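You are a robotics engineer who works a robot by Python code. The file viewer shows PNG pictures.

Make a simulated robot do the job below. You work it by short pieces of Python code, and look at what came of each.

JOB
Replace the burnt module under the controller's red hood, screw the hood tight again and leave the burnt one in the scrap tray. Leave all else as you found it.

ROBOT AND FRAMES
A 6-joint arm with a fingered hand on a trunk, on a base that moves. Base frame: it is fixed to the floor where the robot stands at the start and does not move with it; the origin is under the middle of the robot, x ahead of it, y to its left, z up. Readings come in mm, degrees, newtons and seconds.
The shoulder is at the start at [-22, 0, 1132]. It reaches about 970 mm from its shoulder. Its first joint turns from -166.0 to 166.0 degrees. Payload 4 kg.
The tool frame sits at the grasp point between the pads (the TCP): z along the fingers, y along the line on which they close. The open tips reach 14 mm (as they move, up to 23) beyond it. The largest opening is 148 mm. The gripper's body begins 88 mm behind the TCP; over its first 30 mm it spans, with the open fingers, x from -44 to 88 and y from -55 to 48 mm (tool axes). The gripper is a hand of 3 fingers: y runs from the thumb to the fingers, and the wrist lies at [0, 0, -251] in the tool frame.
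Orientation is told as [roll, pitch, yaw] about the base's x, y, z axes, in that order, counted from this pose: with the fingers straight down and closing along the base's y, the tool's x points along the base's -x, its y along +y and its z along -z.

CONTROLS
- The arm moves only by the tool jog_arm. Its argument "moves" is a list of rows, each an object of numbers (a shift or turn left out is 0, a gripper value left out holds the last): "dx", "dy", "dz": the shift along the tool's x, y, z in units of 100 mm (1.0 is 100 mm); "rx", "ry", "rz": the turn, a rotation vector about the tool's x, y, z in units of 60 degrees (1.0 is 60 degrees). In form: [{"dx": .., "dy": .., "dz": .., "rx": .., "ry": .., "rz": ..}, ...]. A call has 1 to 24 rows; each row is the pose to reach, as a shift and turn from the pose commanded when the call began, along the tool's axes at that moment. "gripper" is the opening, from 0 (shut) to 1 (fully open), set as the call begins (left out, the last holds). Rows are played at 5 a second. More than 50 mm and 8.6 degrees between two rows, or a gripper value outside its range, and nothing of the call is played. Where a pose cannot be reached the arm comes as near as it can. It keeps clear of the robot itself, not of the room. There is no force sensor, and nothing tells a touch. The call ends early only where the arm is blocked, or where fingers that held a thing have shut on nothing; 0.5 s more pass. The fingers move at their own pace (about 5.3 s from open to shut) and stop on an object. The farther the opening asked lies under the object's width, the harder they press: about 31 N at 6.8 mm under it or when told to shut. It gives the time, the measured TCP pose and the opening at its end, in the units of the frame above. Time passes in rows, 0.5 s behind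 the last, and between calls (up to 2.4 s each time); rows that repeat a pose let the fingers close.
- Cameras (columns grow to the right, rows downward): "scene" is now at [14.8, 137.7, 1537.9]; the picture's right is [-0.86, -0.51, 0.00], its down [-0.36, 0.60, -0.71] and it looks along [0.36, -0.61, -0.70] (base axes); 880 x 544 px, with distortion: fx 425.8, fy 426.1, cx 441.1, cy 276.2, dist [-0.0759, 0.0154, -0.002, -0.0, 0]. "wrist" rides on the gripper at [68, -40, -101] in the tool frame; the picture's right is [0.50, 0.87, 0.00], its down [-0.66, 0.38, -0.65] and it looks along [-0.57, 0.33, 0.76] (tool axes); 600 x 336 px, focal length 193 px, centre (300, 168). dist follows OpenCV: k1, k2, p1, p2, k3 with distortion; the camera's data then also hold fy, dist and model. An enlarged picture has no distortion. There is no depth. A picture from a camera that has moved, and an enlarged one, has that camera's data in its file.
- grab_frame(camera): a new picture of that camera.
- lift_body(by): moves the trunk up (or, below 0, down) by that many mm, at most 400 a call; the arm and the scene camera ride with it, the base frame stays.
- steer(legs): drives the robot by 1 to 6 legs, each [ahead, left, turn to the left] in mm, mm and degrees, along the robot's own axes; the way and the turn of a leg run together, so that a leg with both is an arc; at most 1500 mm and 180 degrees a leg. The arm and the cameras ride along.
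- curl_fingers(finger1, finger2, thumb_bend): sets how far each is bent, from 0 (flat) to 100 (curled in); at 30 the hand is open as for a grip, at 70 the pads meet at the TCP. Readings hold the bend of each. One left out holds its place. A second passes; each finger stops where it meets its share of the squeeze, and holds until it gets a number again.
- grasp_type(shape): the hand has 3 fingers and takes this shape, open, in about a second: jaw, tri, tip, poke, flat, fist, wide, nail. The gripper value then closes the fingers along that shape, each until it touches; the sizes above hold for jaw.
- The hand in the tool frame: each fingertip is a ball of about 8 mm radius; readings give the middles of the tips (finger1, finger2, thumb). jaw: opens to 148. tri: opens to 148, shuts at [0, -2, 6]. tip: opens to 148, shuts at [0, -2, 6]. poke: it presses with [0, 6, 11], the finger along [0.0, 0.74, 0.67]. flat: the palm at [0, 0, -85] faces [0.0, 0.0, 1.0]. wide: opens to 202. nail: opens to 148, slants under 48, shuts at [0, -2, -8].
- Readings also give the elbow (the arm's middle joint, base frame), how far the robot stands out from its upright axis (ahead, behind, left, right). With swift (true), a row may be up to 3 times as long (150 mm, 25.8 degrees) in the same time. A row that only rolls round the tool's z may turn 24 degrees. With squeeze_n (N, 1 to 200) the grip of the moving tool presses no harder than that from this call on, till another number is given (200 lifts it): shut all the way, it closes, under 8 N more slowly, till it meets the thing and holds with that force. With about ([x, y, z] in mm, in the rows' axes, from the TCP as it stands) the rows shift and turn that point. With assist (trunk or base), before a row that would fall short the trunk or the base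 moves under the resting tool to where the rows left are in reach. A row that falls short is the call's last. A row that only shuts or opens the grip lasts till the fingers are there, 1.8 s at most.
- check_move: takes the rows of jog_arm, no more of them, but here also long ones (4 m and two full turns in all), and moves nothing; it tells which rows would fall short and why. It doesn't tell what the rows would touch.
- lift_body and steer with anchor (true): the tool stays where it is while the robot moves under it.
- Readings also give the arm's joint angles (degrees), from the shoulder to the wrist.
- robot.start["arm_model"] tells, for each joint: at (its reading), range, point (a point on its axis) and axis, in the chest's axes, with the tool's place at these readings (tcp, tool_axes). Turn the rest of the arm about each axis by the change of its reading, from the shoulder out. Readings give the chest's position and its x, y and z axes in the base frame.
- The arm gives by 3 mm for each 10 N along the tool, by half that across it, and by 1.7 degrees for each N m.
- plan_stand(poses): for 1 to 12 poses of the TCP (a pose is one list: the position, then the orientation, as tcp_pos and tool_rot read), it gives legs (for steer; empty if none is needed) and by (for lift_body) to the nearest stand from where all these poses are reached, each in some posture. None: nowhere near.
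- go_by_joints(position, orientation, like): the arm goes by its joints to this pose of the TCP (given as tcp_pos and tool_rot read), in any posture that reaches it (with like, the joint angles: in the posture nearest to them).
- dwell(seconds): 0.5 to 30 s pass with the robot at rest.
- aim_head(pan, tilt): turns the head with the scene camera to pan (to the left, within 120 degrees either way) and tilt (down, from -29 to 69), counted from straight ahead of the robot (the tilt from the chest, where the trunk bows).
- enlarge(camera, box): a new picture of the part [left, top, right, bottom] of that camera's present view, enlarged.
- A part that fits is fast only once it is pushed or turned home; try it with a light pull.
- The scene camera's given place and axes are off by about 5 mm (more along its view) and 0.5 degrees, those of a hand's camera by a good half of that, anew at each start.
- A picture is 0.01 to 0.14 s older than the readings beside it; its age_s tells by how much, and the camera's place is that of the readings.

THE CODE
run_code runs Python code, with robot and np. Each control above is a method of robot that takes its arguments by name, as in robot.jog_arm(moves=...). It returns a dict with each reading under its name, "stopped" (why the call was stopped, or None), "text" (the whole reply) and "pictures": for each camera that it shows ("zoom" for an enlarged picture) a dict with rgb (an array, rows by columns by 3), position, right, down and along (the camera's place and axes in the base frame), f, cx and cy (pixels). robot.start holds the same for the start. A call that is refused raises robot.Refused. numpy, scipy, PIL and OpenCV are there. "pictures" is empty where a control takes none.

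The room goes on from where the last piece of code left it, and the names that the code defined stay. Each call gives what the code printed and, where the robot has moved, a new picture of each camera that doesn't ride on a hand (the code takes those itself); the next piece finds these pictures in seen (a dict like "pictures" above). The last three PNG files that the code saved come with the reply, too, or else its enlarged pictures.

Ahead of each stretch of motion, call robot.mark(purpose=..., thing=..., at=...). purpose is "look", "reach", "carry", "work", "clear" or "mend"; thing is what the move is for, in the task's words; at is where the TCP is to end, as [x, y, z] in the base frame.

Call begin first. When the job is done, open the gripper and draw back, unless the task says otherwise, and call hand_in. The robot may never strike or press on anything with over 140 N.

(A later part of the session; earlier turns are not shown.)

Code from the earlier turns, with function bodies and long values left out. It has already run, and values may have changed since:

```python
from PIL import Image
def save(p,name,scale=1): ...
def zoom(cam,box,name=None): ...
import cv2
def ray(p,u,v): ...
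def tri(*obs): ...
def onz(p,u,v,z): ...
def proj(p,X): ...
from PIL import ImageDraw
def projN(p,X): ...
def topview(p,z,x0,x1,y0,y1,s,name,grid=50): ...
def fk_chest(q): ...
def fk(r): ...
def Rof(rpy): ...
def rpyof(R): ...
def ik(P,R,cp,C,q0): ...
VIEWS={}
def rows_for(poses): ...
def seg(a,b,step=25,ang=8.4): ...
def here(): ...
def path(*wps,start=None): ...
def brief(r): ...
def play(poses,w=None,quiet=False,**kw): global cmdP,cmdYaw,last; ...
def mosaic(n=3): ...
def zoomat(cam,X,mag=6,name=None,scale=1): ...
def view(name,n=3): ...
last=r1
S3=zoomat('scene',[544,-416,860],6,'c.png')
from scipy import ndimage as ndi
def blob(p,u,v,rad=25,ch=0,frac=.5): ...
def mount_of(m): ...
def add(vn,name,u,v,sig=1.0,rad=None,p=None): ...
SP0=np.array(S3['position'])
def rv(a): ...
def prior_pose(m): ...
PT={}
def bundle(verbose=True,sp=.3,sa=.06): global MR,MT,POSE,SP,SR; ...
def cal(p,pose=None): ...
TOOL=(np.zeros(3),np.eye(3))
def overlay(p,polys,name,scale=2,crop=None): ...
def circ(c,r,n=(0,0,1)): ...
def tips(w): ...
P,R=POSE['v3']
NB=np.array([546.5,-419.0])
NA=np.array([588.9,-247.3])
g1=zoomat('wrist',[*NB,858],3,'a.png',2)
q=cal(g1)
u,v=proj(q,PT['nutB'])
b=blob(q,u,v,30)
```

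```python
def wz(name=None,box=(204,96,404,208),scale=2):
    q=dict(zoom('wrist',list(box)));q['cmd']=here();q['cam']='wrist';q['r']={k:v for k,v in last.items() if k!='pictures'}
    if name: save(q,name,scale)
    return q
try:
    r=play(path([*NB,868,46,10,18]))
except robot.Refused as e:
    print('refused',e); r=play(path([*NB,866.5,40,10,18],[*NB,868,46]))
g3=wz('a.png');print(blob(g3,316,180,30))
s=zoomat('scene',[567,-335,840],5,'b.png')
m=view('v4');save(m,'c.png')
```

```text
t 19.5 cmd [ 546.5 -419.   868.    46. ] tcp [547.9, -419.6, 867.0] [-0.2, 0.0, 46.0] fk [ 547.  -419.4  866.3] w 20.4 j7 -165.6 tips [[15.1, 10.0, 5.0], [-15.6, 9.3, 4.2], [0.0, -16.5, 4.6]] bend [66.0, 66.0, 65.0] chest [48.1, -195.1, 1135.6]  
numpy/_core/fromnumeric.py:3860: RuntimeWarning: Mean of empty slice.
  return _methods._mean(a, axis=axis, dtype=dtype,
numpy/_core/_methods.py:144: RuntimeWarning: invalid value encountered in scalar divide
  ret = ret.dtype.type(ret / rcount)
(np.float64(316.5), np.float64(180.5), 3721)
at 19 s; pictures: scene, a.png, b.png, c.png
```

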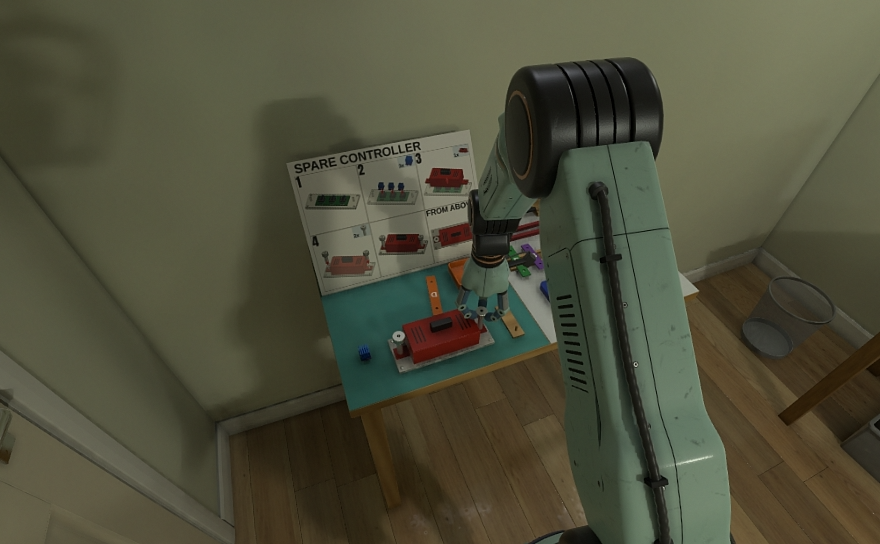

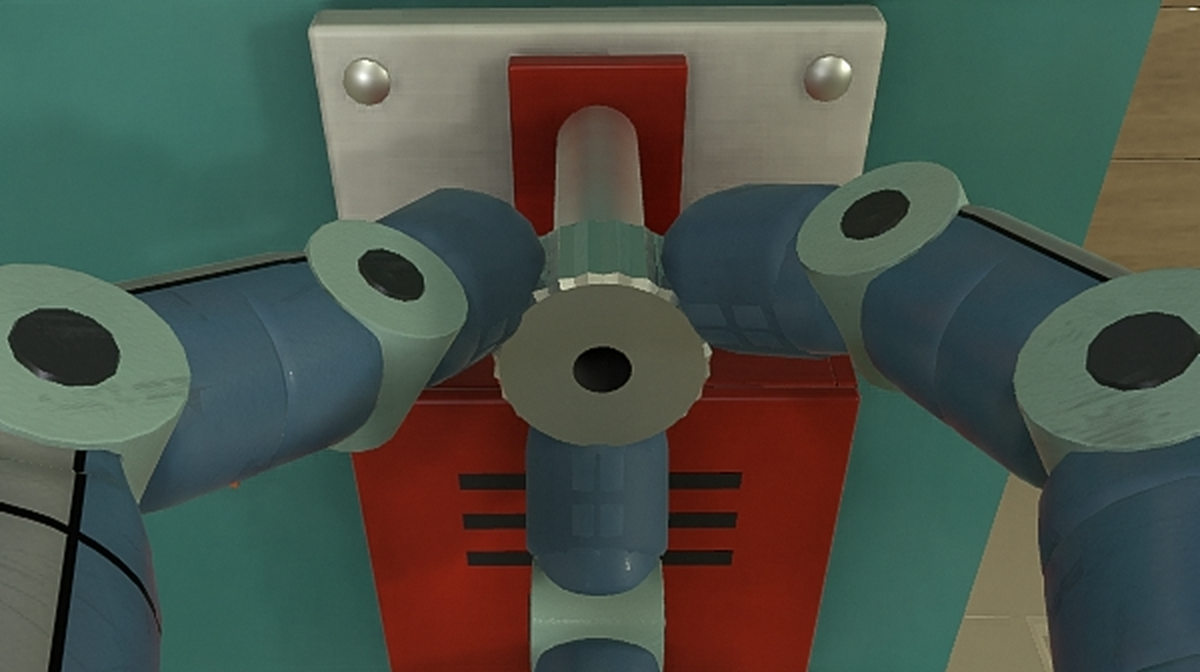

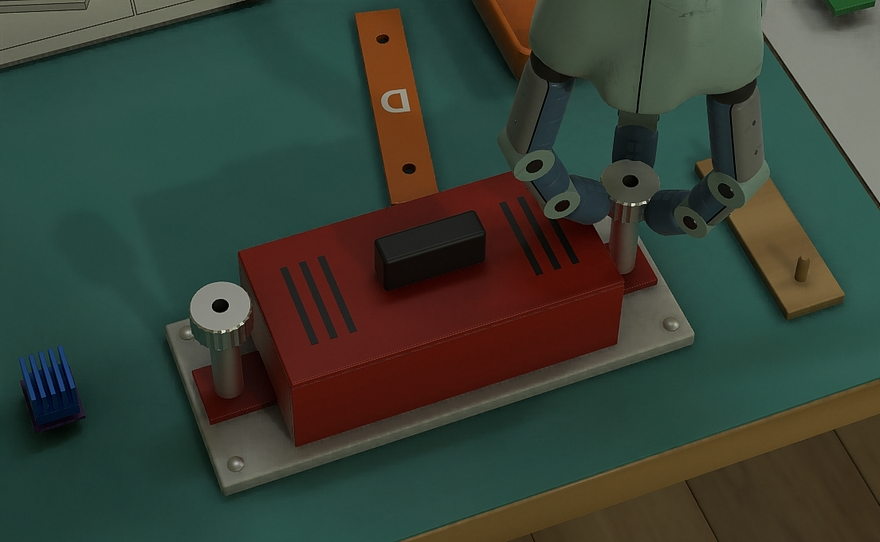

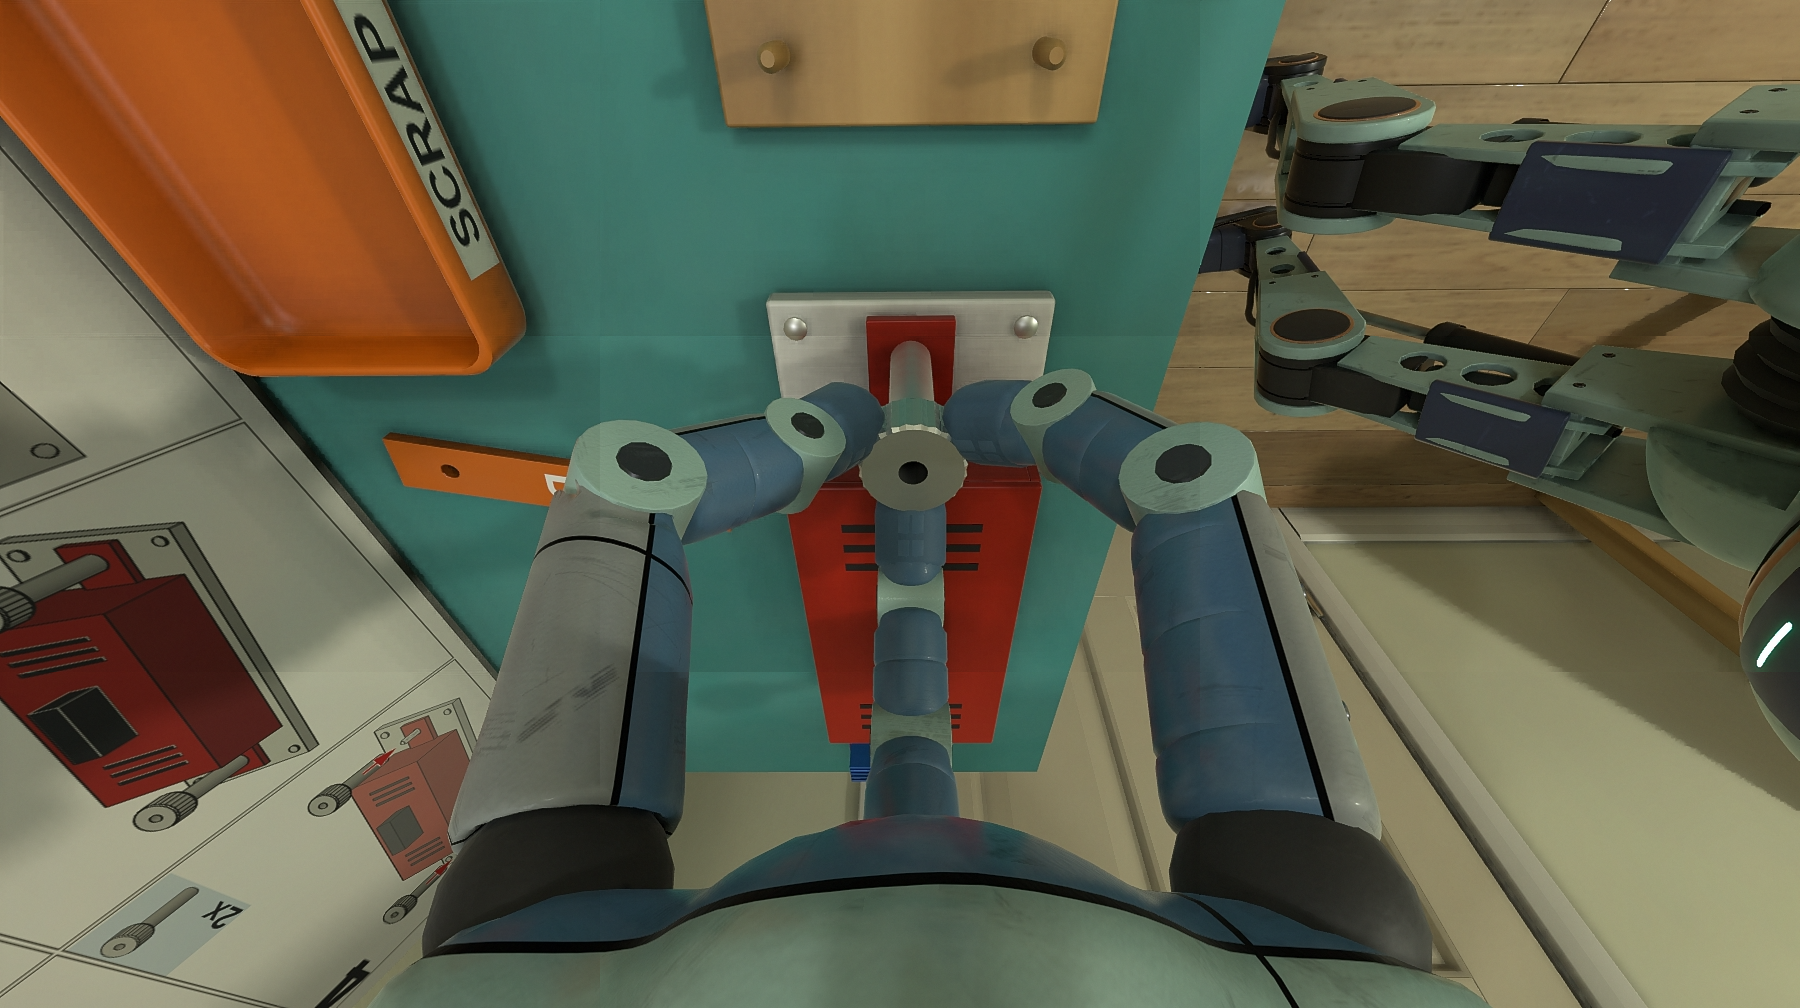

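```python
def sc(name=None,box=(361,284,537,392)):
    q=dict(zoom('scene',list(box)));q['cam']='scene';q['cmd']=here()
    if name: save(q,name)
    return q
def scal(p):
    q=dict(p);q['position']=SP;q['right'],q['down'],q['along']=SR.T;return q
def nut_rise(p,nm,guess=0):
    q=scal(p);X=PT[nm];u,v=proj(q,X+[0,0,guess]);b=blob(q,u,v,16)
    d=np.array(blob(q,*proj(q,PT['vA2']),50)[:2])-proj(q,PT['vA2']) if nm=='nutB' else np.array(blob(q,*proj(q,PT['vB2']),50)[:2])-proj(q,PT['vB2'])
    e=proj(q,X+[0,0,1])-proj(q,X);dv=np.array(b[:2])-d-proj(q,X)
    return round(float(dv@e/(e@e)),2),b[2],d
print(nut_rise(s,'nutB',1))
r=play(path([*NB,871,46,1.5]))
s=sc('b.png');print(nut_rise(s,'nutB',2));g=wz('a.png')
```

```text
(1.15, 155, array([-0.1,  1. ]))
t 20.2 cmd [ 546.5 -419.   871.    46. ] tcp [547.9, -419.5, 867.4] [-0.1, 0.1, 46.0] fk [ 547.3 -419.4  866.6] w 20.4 j7 -165.6 tips [[15.1, 10.0, 5.0], [-15.6, 9.3, 4.2], [0.0, -16.5, 4.6]] bend [66.0, 66.0, 65.0] chest [48.9, -195.3, 1135.6]  
(1.01, 161, array([-0.5,  1. ]))
at 20 s; pictures: scene, b.png, a.png
```

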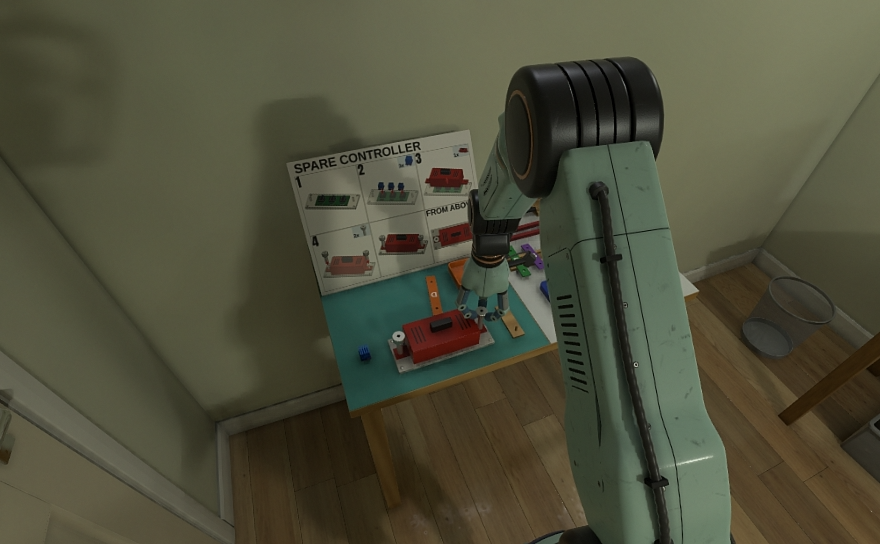

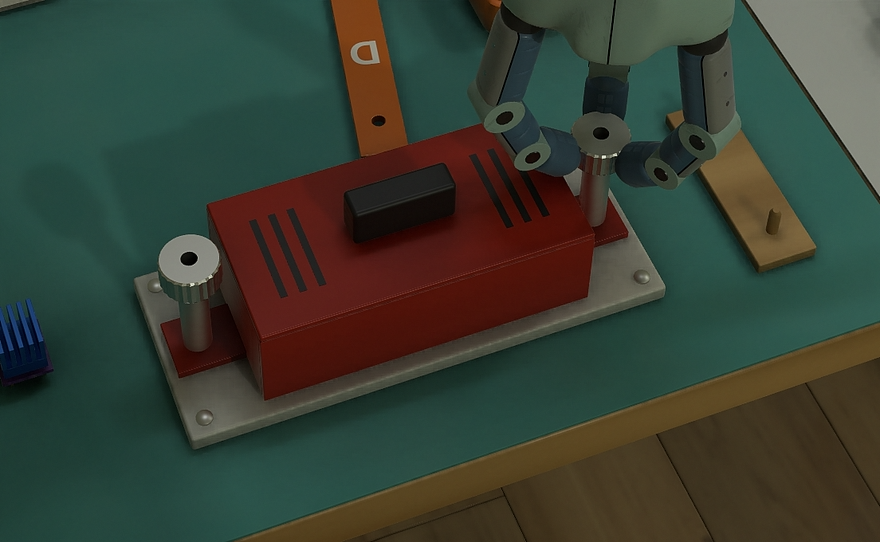

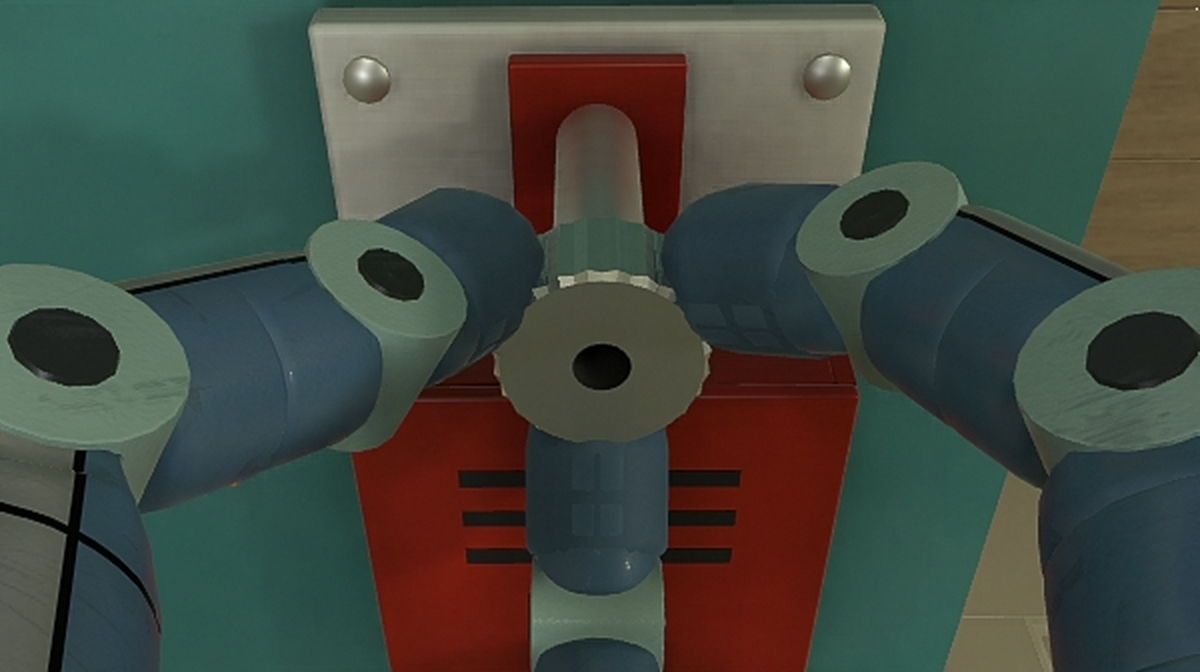

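```python
def stroke_off(N,nm,z,y0,y1):
    play([here()]+path([*N,z,y0,10,22]),w=33,quiet=True)
    play([here()],w=0,quiet=True);z0=last['tcp_pos'][2]
    play(path([*N,z+3.5,y1,10,20]))
    s=sc('b.png');dz=last['tcp_pos'][2]-z0
    print('tcp rose',round(dz,1),nut_rise(s,nm,z-866.5+dz));wz('a.png')
stroke_off(NB,'nutB',867.5,-286,46)
```

```text
t 30.0 cmd [ 546.5 -419.   871.    46. ] tcp [547.2, -418.8, 868.4] [-0.1, -0.1, 46.0] fk [ 546.2 -418.6  868.1] w 20.6 j7 -166.0 tips [[15.6, 8.9, 4.4], [-13.7, 7.9, 5.5], [0.5, -16.2, 5.0]] bend [66.0, 66.0, 64.0] chest [48.0, -194.6, 1135.9]  
tcp rose 0.8 (2.1, 158, array([-0.2,  1. ]))
at 30 s; pictures: scene, b.png, a.png
```

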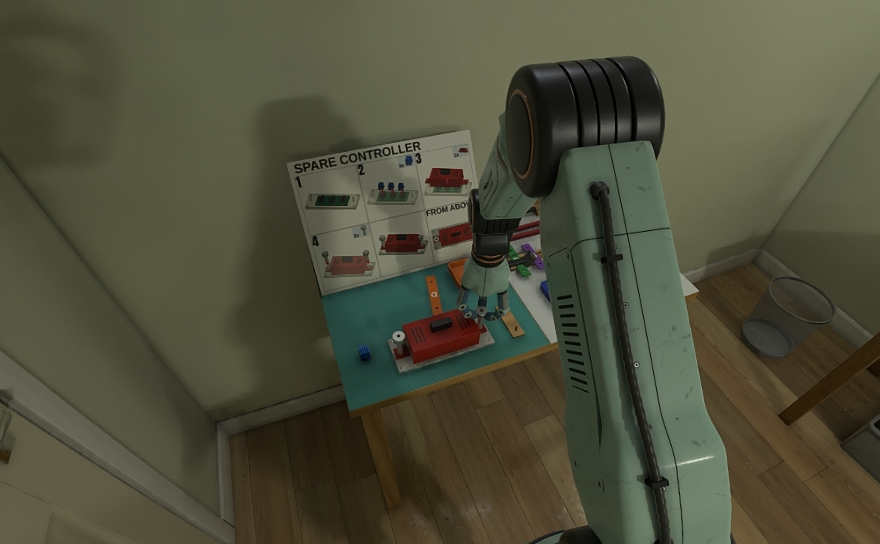

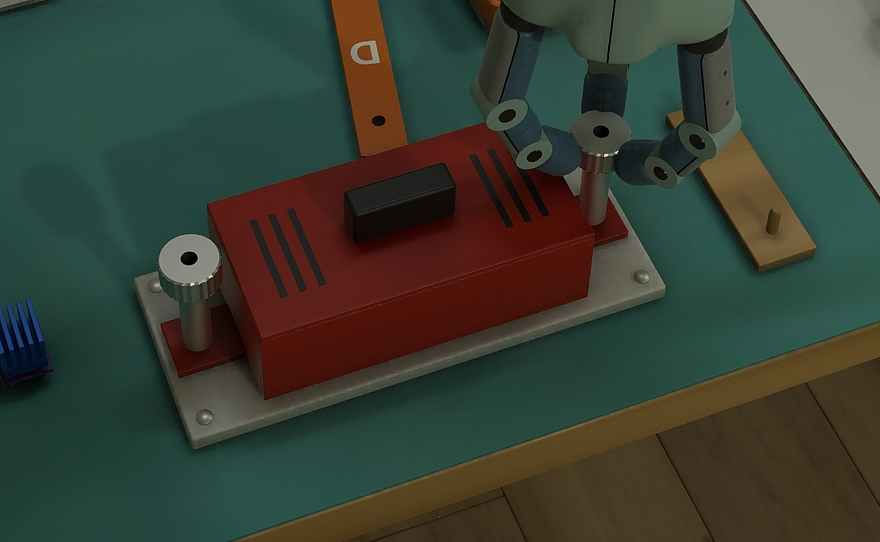

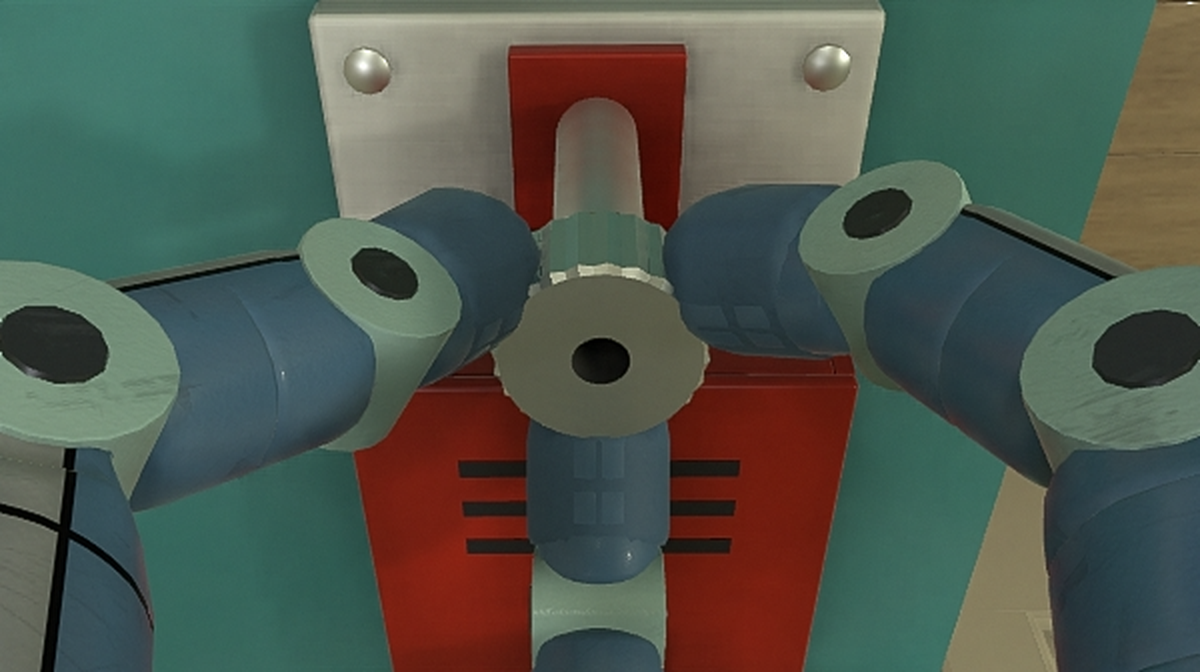

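```python
stroke_off(NB,'nutB',868.5,-286,46)
```

```text
t 40.3 cmd [ 546.5 -419.   872.    46. ] tcp [546.9, -418.2, 869.5] [0.2, 0.0, 46.4] fk [ 547.7 -418.9  869.8] w 20.9 j7 -166.3 tips [[14.2, 8.6, 5.5], [-14.6, 8.1, 5.1], [-0.2, -16.4, 5.0]] bend [66.0, 66.0, 64.0] chest [48.7, -194.7, 1136.0]  
tcp rose 1.3 (2.9, 157, array([-0.4,  1. ]))
at 40 s; pictures: scene, b.png, a.png
```

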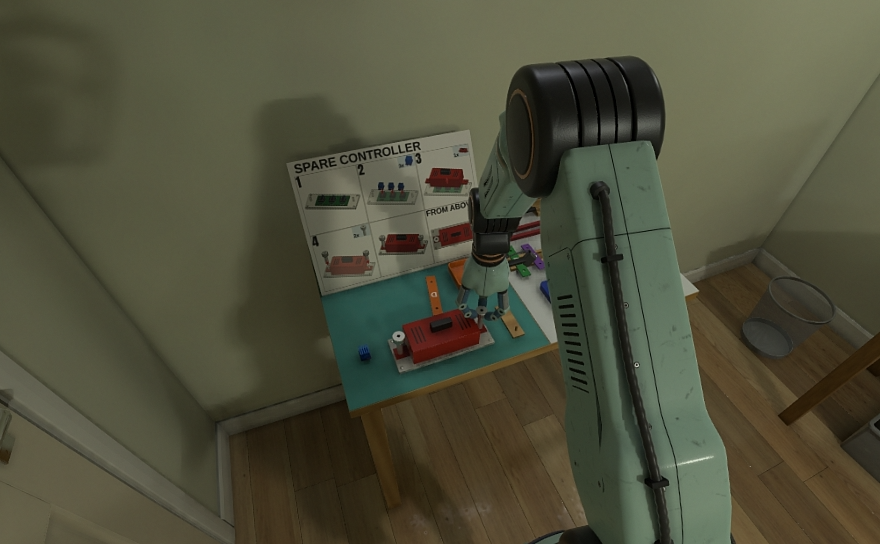

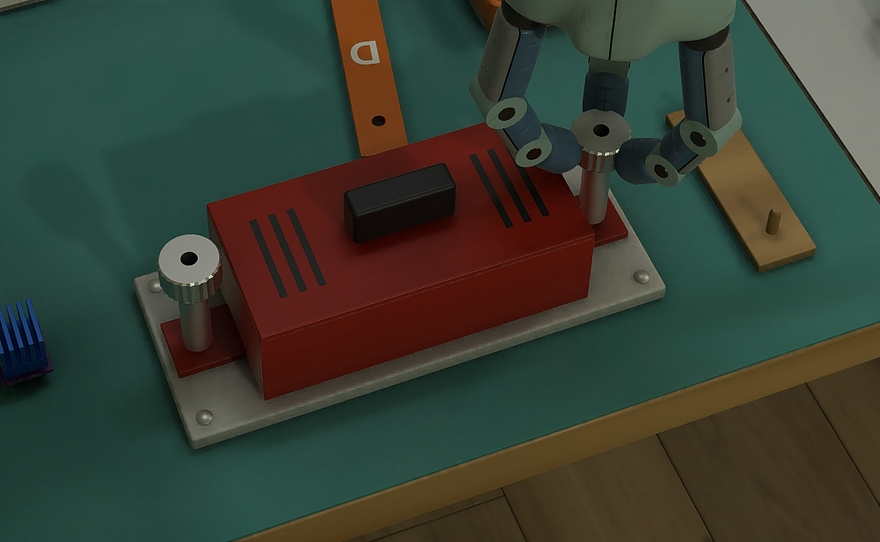

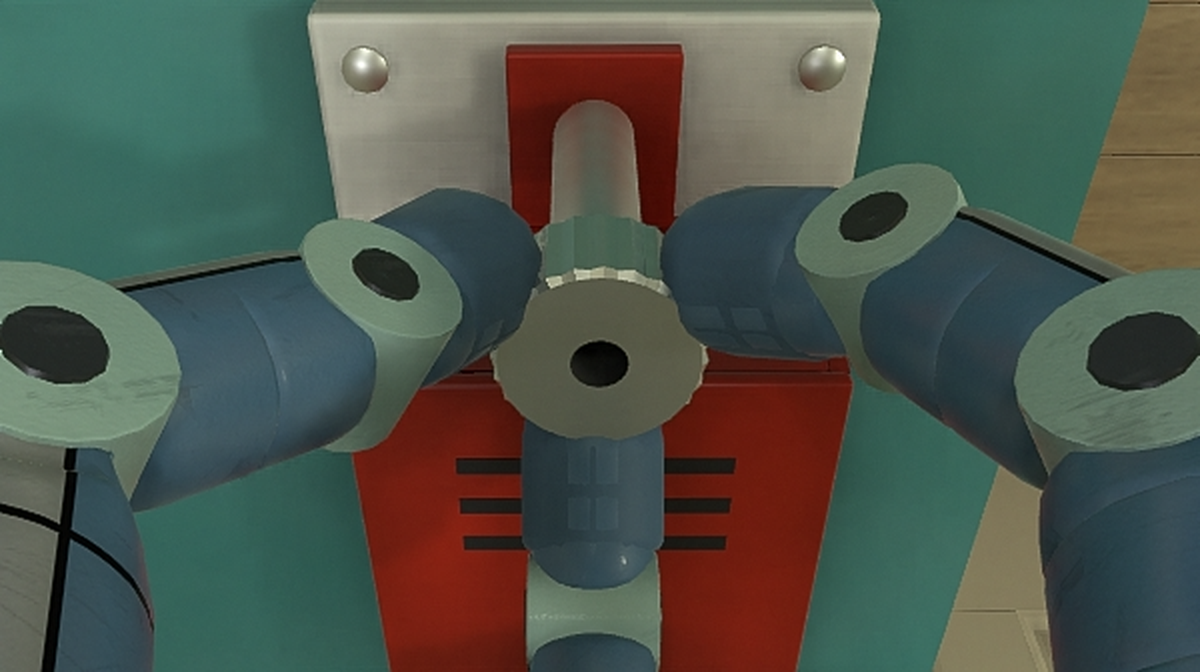

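```python
def stroke_off(N,nm,z,y0,y1,first=False):
    if not first:
        play([here()]+path([*N,z,y0,10,22]),w=33,quiet=True)
    play([here()],w=0,quiet=True);z0=last['tcp_pos'][2]
    play(path([*N,z+3.5,y1,10,20]))
    s=sc('b.png');dz=last['tcp_pos'][2]-z0
    nr=nut_rise(s,nm,z-866.5+dz)
    print('tcp rose',round(dz,1),nr);wz('a.png');return nr[0]
prev=2.9
for k in range(3,5):
    h=stroke_off(NB,'nutB',866.5+.93*k,-286,46)
    if not .5<h-prev<1.5: break
    prev=h
```

```text
t 50.7 cmd [ 546.5 -419.   872.8   46. ] tcp [546.1, -419.6, 870.4] [0.1, -0.1, 46.4] fk [ 547.7 -417.6  870.6] w 21.6 j7 -166.4 tips [[14.4, 9.4, 4.7], [-13.5, 8.8, 4.4], [-0.1, -17.6, 5.2]] bend [66.0, 66.0, 64.0] chest [49.1, -194.2, 1136.2]  
tcp rose 0.4 (3.92, 157, array([0.4, 0.9]))
t 60.1 cmd [ 546.5 -419.   873.7   46. ] tcp [546.5, -419.0, 873.8] [0.2, 0.1, 46.0] fk [ 547.2 -418.4  874.7] w 20.8 j7 -165.5 tips [[14.4, 8.7, 5.6], [-14.4, 7.7, 5.0], [-0.4, -17.3, 5.7]] bend [66.0, 66.0, 64.0] chest [47.8, -194.6, 1136.5]  
tcp rose 3.5 (7.88, 159, array([-0.4,  0.5]))
at 60 s; pictures: scene, b.png, a.png
```

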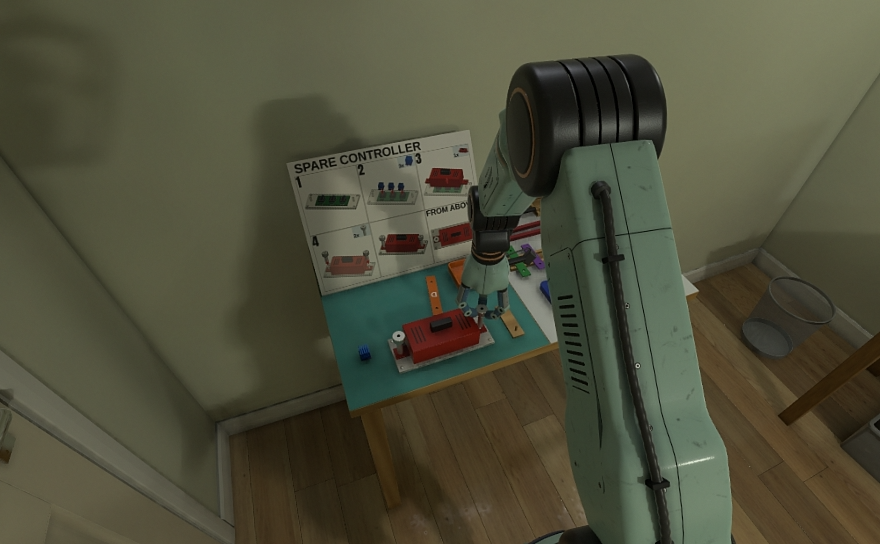

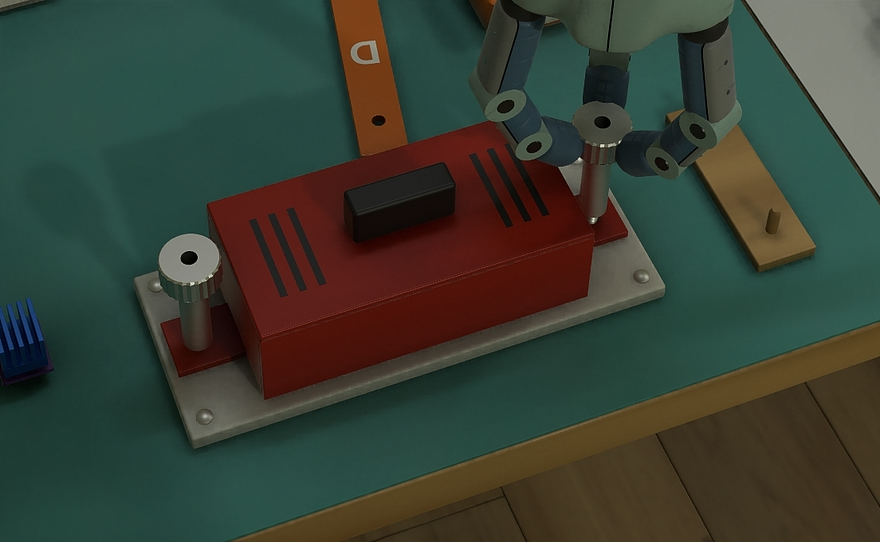

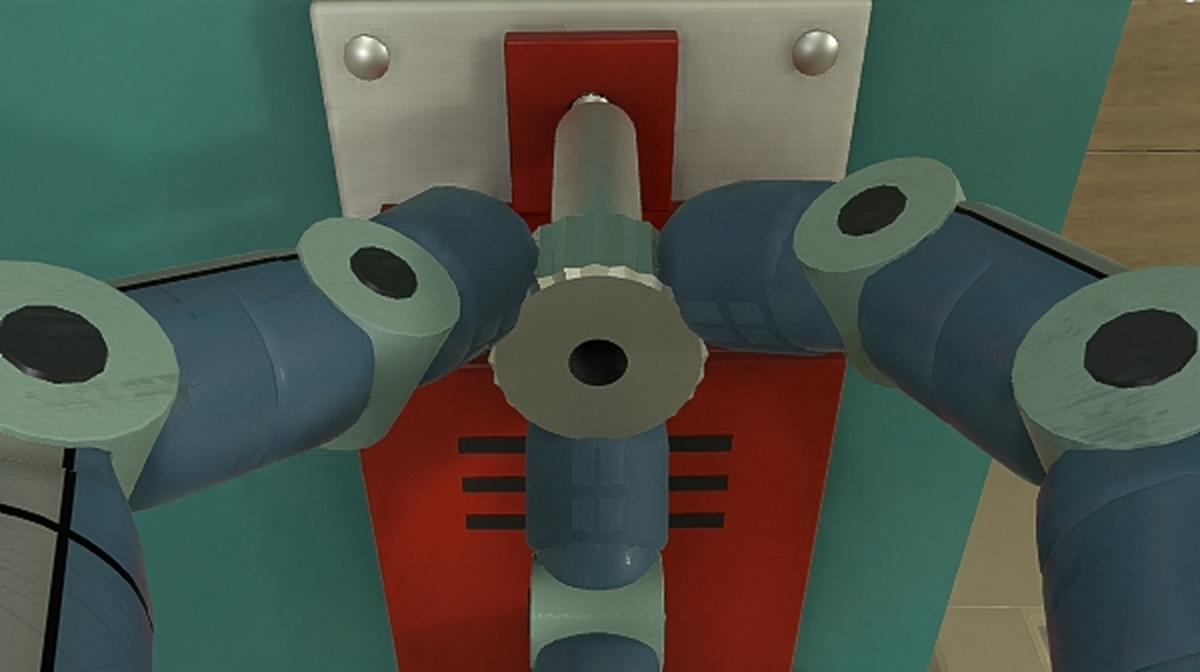

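```python
VIEWS['v4']['cmd'][2]=866.9
for name,u,v in [('riv--',795,328),('riv-+',1025.5,327),('peg1',769,57),('peg2',1054,53.5),('woodFL',727,126),('woodNL',1098,122),('hood++',992,742),('hood-+',1041,487)]: add('v4',name,u,v,1.2)
add('v4','D2',450,471,.6,16)
bundle()
robot.mark(purpose='carry',thing='right thumb nut to its peg on the rest',at=[558.4,-496.3,861])
P1=PT['peg1'][:2].copy()
r=play(path([*NB,898,46,6],[549,-435,900,46,18],[*P1,892,46,22],[*P1,882,46,6]))
g=wz('a.png',(228,96,378,180));s=sc('b.png',(440,270,586,360))
```

```text
mount [-0.6  -2.44 -0.09 -0.14 -0.19  0.06] [0.52 0.58 2.74 0.11 0.21 0.23] scene [ 1.25 -2.43 -0.7   0.12  0.06 -0.41] rms 0.5600608868297943
v1 [ 0.15 -0.06 -0.14] [-0.    0.01  0.1 ]
v2 [-0.14 -0.28  0.19] [   0.06   -0.05 -140.06]
v3 [ 0.09 -0.34  0.1 ] [-0.02 -0.13 80.11]
v4 [ 0.32 -0.47 -0.26] [-0.04  0.05 45.94]
D1 [ 647.73 -377.53  800.12] [0.56 0.61 3.08]
D2 [ 722.16 -412.7   799.9 ] [0.84 0.96 3.09]
hood++ [ 550.73 -257.64  848.69] [0.93 0.89 2.98]
hood-+ [ 517.23 -394.15  848.74] [0.33 0.38 2.96]
hood-- [ 584.51 -410.5   847.54] [0.49 0.51 3.11]
nutA [ 588.58 -247.84  863.07] [0.96 0.85 2.96]
nutB [ 546.56 -419.15  863.78] [0.21 0.22 2.93]
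peg1 [ 558.54 -496.08  815.62] [0.52 0.44 3.17]
peg2 [ 500.58 -482.03  815.74] [0.5  0.45 3.08]
riv-+ [ 511.68 -418.91  805.24] [0.34 0.37 3.07]
riv-- [ 577.8  -435.04  804.82] [0.38 0.4  3.14]
vA1 [ 580.57 -278.94  848.29] [0.82 0.7  3.01]
vA2 [ 578.66 -286.75  848.25] [0.78 0.66 3.01]
vA3 [ 576.77 -294.57  848.23] [0.74 0.63 3.01]
vB1 [ 553.9  -388.13  848.23] [0.29 0.28 2.98]
vB2 [ 555.82 -380.34  848.23] [0.31 0.3  2.98]
vB3 [ 557.73 -372.52  848.41] [0.33 0.31 2.98]
woodFL [ 576.21 -486.28  801.7 ] [0.61 0.45 3.55]
woodFR [ 570.04 -513.22  800.77] [1.13 0.96 3.62]
woodNL [ 489.05 -465.14  802.31] [0.47 0.45 3.1 ]
woodNR [ 482.61 -491.74  802.38] [0.64 0.6  3.13]
res ('v2', 'woodNL') [-0.72  2.84]
t 62.7 cmd [ 558.5 -496.1  882.    46. ] tcp [558.3, -495.5, 881.6] [-0.1, 0.0, 45.8] fk [ 558.7 -495.5  882.9] w 21.2 j7 -171.8 tips [[14.4, 8.7, 5.6], [-14.4, 7.7, 5.0], [-0.4, -17.3, 5.7]] bend [66.0, 66.0, 64.0] chest [47.8, -194.8, 1136.5]
at 63 s; pictures: scene, a.png, b.png
```

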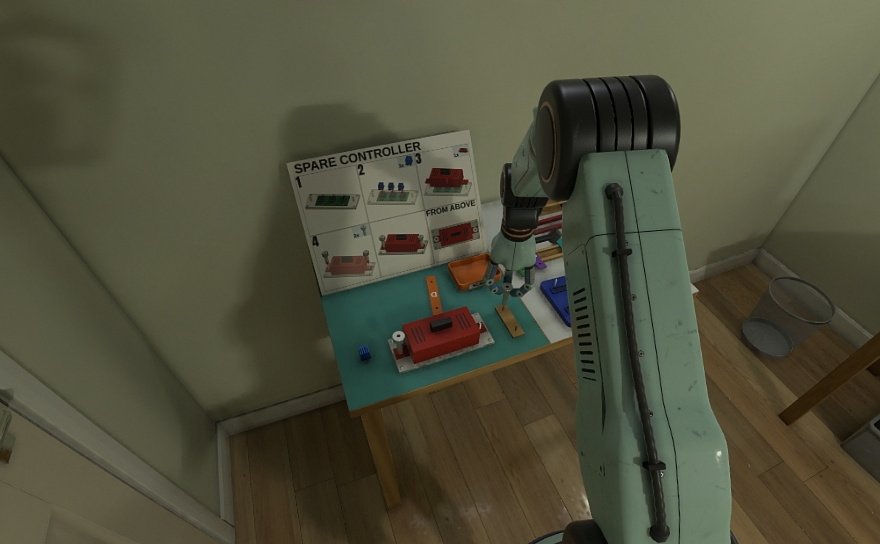

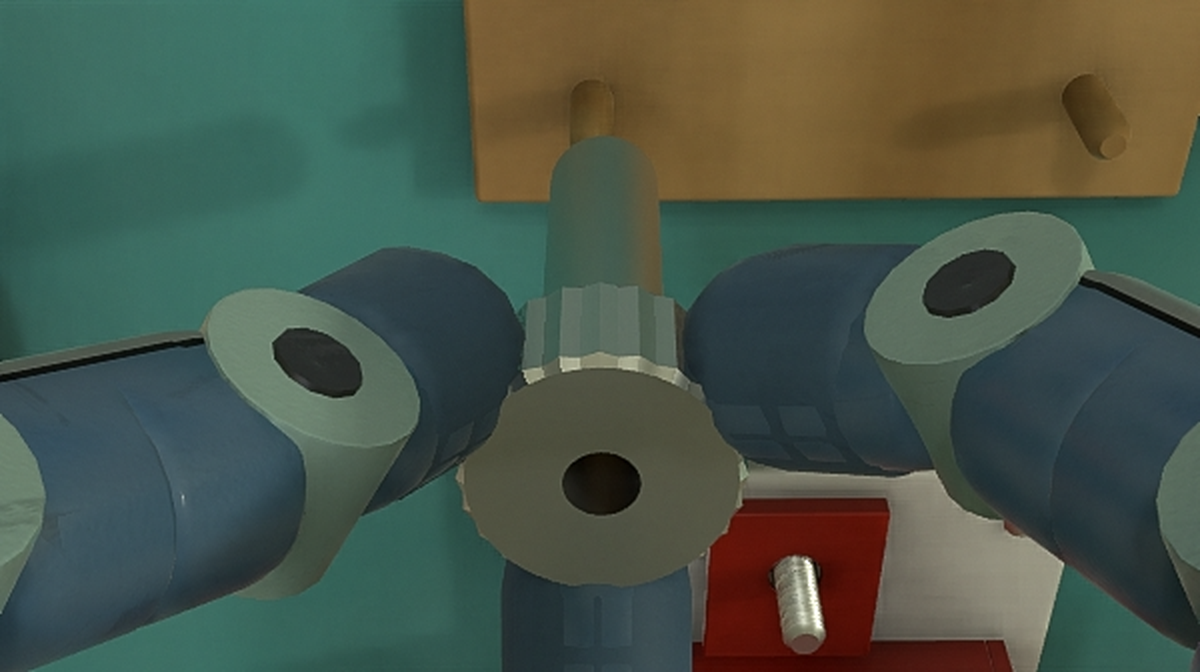

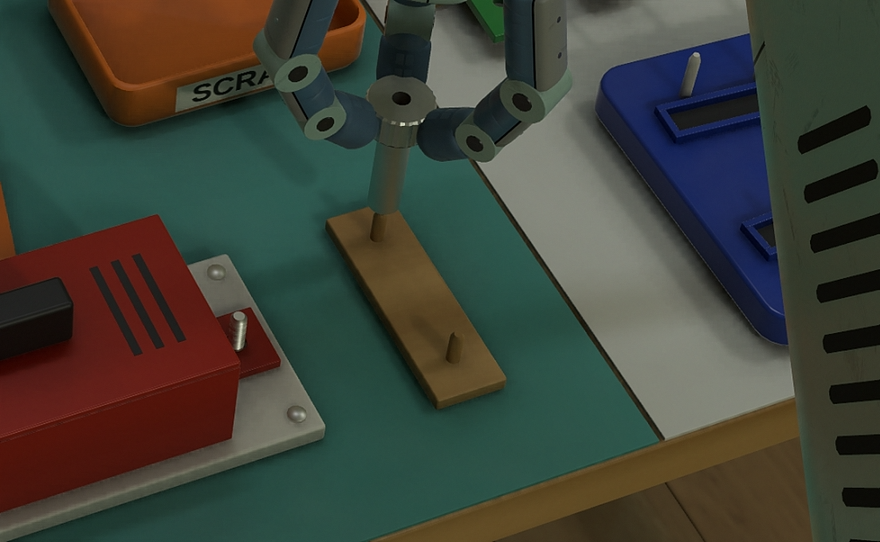

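```python
def side(p,X,half=14,z0=-22,z1=50,s=12,gain=1.6):
    X=np.array(X,float);d=X-p['position'];d[2]=0;d/=np.linalg.norm(d);rt=np.array([d[1],-d[0],0])
    a=(np.arange(2*half*s)+.5)/s-half;z=z1-(np.arange((z1-z0)*s)+.5)/s
    G=X+a[None,:,None]*rt+z[:,None,None]*np.array([0,0,1.])
    u,v=projN(p,G);im=cv2.remap(p['rgb'],(u-.5).astype('f4'),(v-.5).astype('f4'),cv2.INTER_CUBIC)
    return dict(im=im,a=a,z=z,rt=rt,s=s,half=half,z1=z1,gain=gain)
def edges(sd,za,zb,wid,tol=1.2,rng=4):
    m=(sd['z']>za)&(sd['z']<zb);pr=sd['im'][m].astype(float).mean(0);g=np.linalg.norm(ndi.gaussian_filter1d(pr,1.5,axis=0,order=1),axis=1)
    best=(0,0,0)
    for c in np.arange(-rng,rng,.05):
        for w in np.arange(wid-tol,wid+tol,.1):
            v=np.sqrt(np.interp(c-w/2,sd['a'],g)*np.interp(c+w/2,sd['a'],g))
            if v>best[0]: best=(v,c,w)
    return round(float(best[1]),2),round(float(best[2]),1),round(float(best[0]),1)
def showside(sds,name):
    ims=[]
    for sd in sds:
        im=Image.fromarray(np.clip(sd['im']*float(sd['gain']),0,255).astype('u1'));d=ImageDraw.Draw(im,'RGBA');s=sd['s']
        d.line([sd['half']*s,0,sd['half']*s,im.height],fill=(255,255,0,120))
        for z in range(-60,80,5):
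            y=(sd['z1']-z)*s;d.line([0,y,12,y],fill=(255,255,0,255));d.text((14,y-5),str(z),fill=(255,255,0,255))
        ims.append(np.array(im))
    Image.fromarray(np.hstack(ims)).save(name)
sw,ss=side(cal(g),PT['peg1']),side(scal(s),PT['peg1']);showside([sw,ss],'a.png')
for sd in(sw,ss): print(sd['rt'].round(2).tolist(),'peg',edges(sd,-14,-7,5.3),'nut',edges(sd,6,14,12),edges(sd,18,26,12))
```

```text
[0.98, -0.21, 0.0] peg (0.95, 5.3, 3.9) nut (-0.25, 12.0, 2.6) (-0.1, 12.1, 6.2)
[-0.74, -0.67, 0.0] peg (-0.0, 5.0, 4.4) nut (0.25, 11.9, 2.6) (0.25, 11.9, 3.8)
at 63 s; pictures: a.png
```

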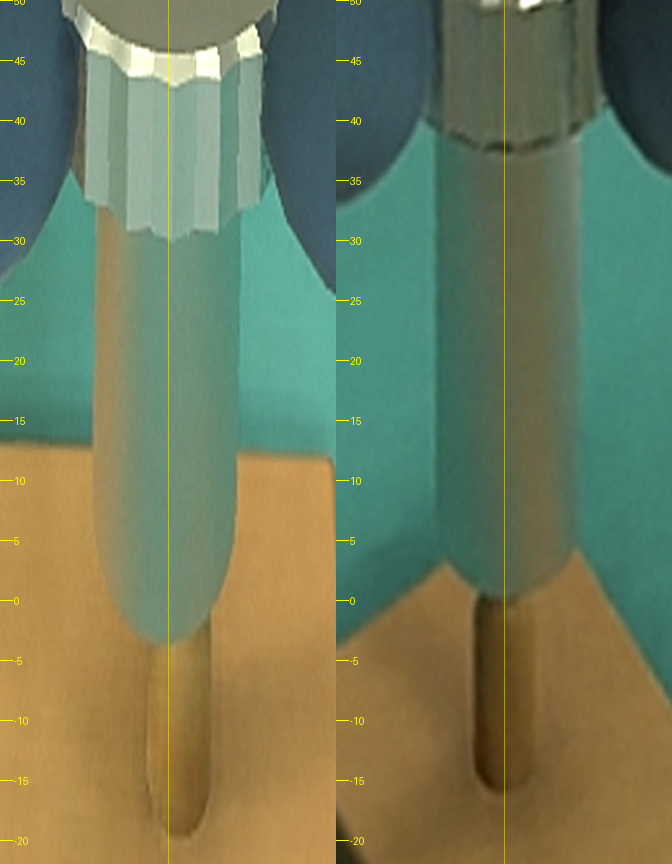

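```python
P1=P1+[1.05,-0.8]
r=play(path([*P1,879,43,3],[*P1,861.8,43,3]))
g=wz('a.png',(228,96,378,180));s=sc('b.png',(440,270,586,360))
```

```text
t 64.5 cmd [ 559.6 -496.9  861.8   43. ] tcp [560.0, -495.1, 861.6] [-0.1, 0.0, 43.1] fk [ 559.6 -496.3  862.5] w 21.2 j7 -169.2 tips [[14.4, 8.7, 5.6], [-14.4, 7.7, 5.0], [-0.4, -17.3, 5.7]] bend [66.0, 66.0, 64.0] chest [47.8, -194.7, 1136.5]
at 65 s; pictures: scene, a.png, b.png
```

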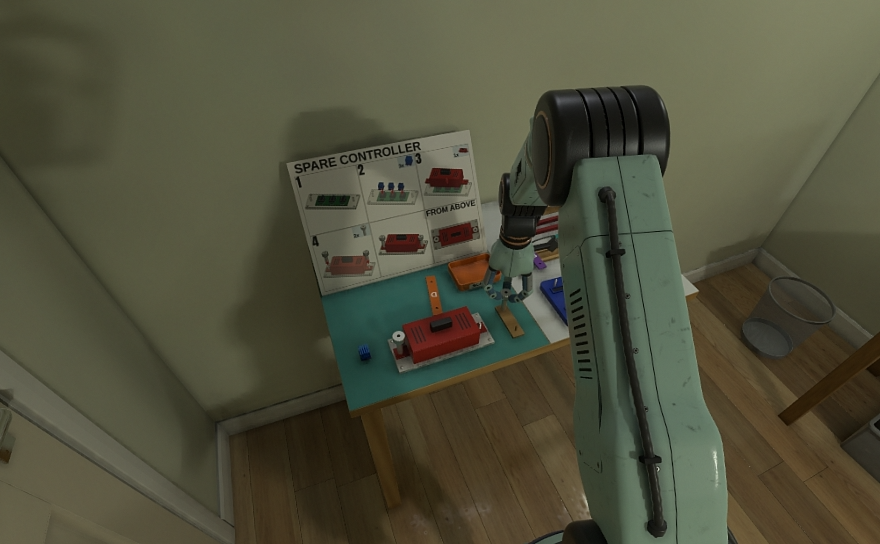

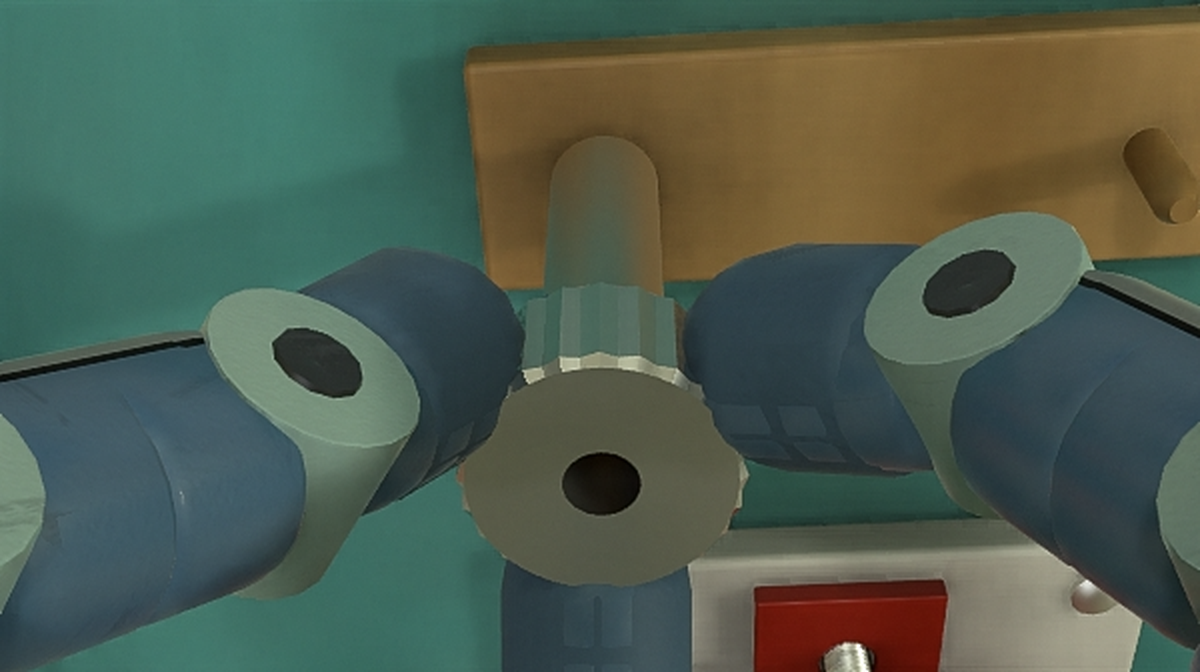

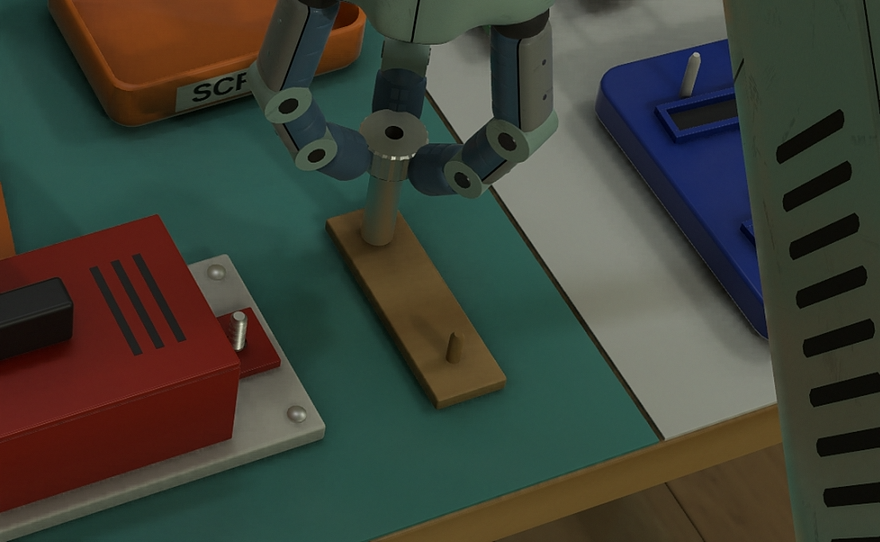

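```python
def j7at(P):
    q,e=ik(np.array(P[:3],float),Rof([0,0,-104]),np.array(last['chest position']),np.array(last['chest axes']).T,[20,35,0,97,4,40,0]);return q[6]-(P[3]+104)
print(j7at([*NB,868,46]),j7at([*NA,868,-262]),j7at([*NA,868,70]))
robot.mark(purpose='clear',thing='right thumb nut on its peg',at=[*map(float,P1),890])
r=play([here()]+path([*P1,890,43,10]),w=38)
robot.mark(purpose='reach',thing='left thumb nut of the red hood',at=[588.7,-247.6,867])
r=play(path([562,-475,910,18],[573,-335,915,-125]))
m=view('v5');save(m,'a.png')
r=play(path([*NA,900,-255]))
m=view('v6');save(m,'b.png')
s=sc('c.png',(440,270,586,360))
```

```text
-165.7923724035454 165.07259186412668 -166.92740813587332
t 66.4 cmd [ 559.6 -496.9  890.    43. ] tcp [559.8, -496.3, 890.4] [-0.1, 0.0, 43.1] fk [ 559.7 -496.5  890.9] w 40.0 j7 -169.1 tips [[23.4, 12.9, 5.5], [-22.4, 14.1, 5.6], [0.1, -27.1, 6.1]] bend [60.0, 60.0, 59.0] chest [47.7, -194.5, 1136.5]  
t 71.0 cmd [ 573. -335.  915. -125.] tcp [574.7, -332.6, 915.4] [0.1, -0.3, -125.2] fk [ 572.7 -333.5  915.4] w 40.0 j7 17.6 tips [[23.4, 12.9, 5.5], [-22.4, 14.1, 5.6], [0.1, -27.1, 6.1]] bend [60.0, 60.0, 59.0] chest [47.7, -194.5, 1136.5]  
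t 74.7 cmd [ 588.9 -247.3  900.  -255. ] tcp [588.9, -247.0, 900.9] [0.0, 0.0, 105.0] fk [ 588.5 -246.3  900.3] w 40.0 j7 158.4 tips [[23.4, 12.9, 5.5], [-22.4, 14.1, 5.6], [0.1, -27.1, 6.1]] bend [60.0, 60.0, 59.0] chest [47.8, -194.6, 1136.5]
at 75 s; pictures: scene, a.png, b.png, c.png
```

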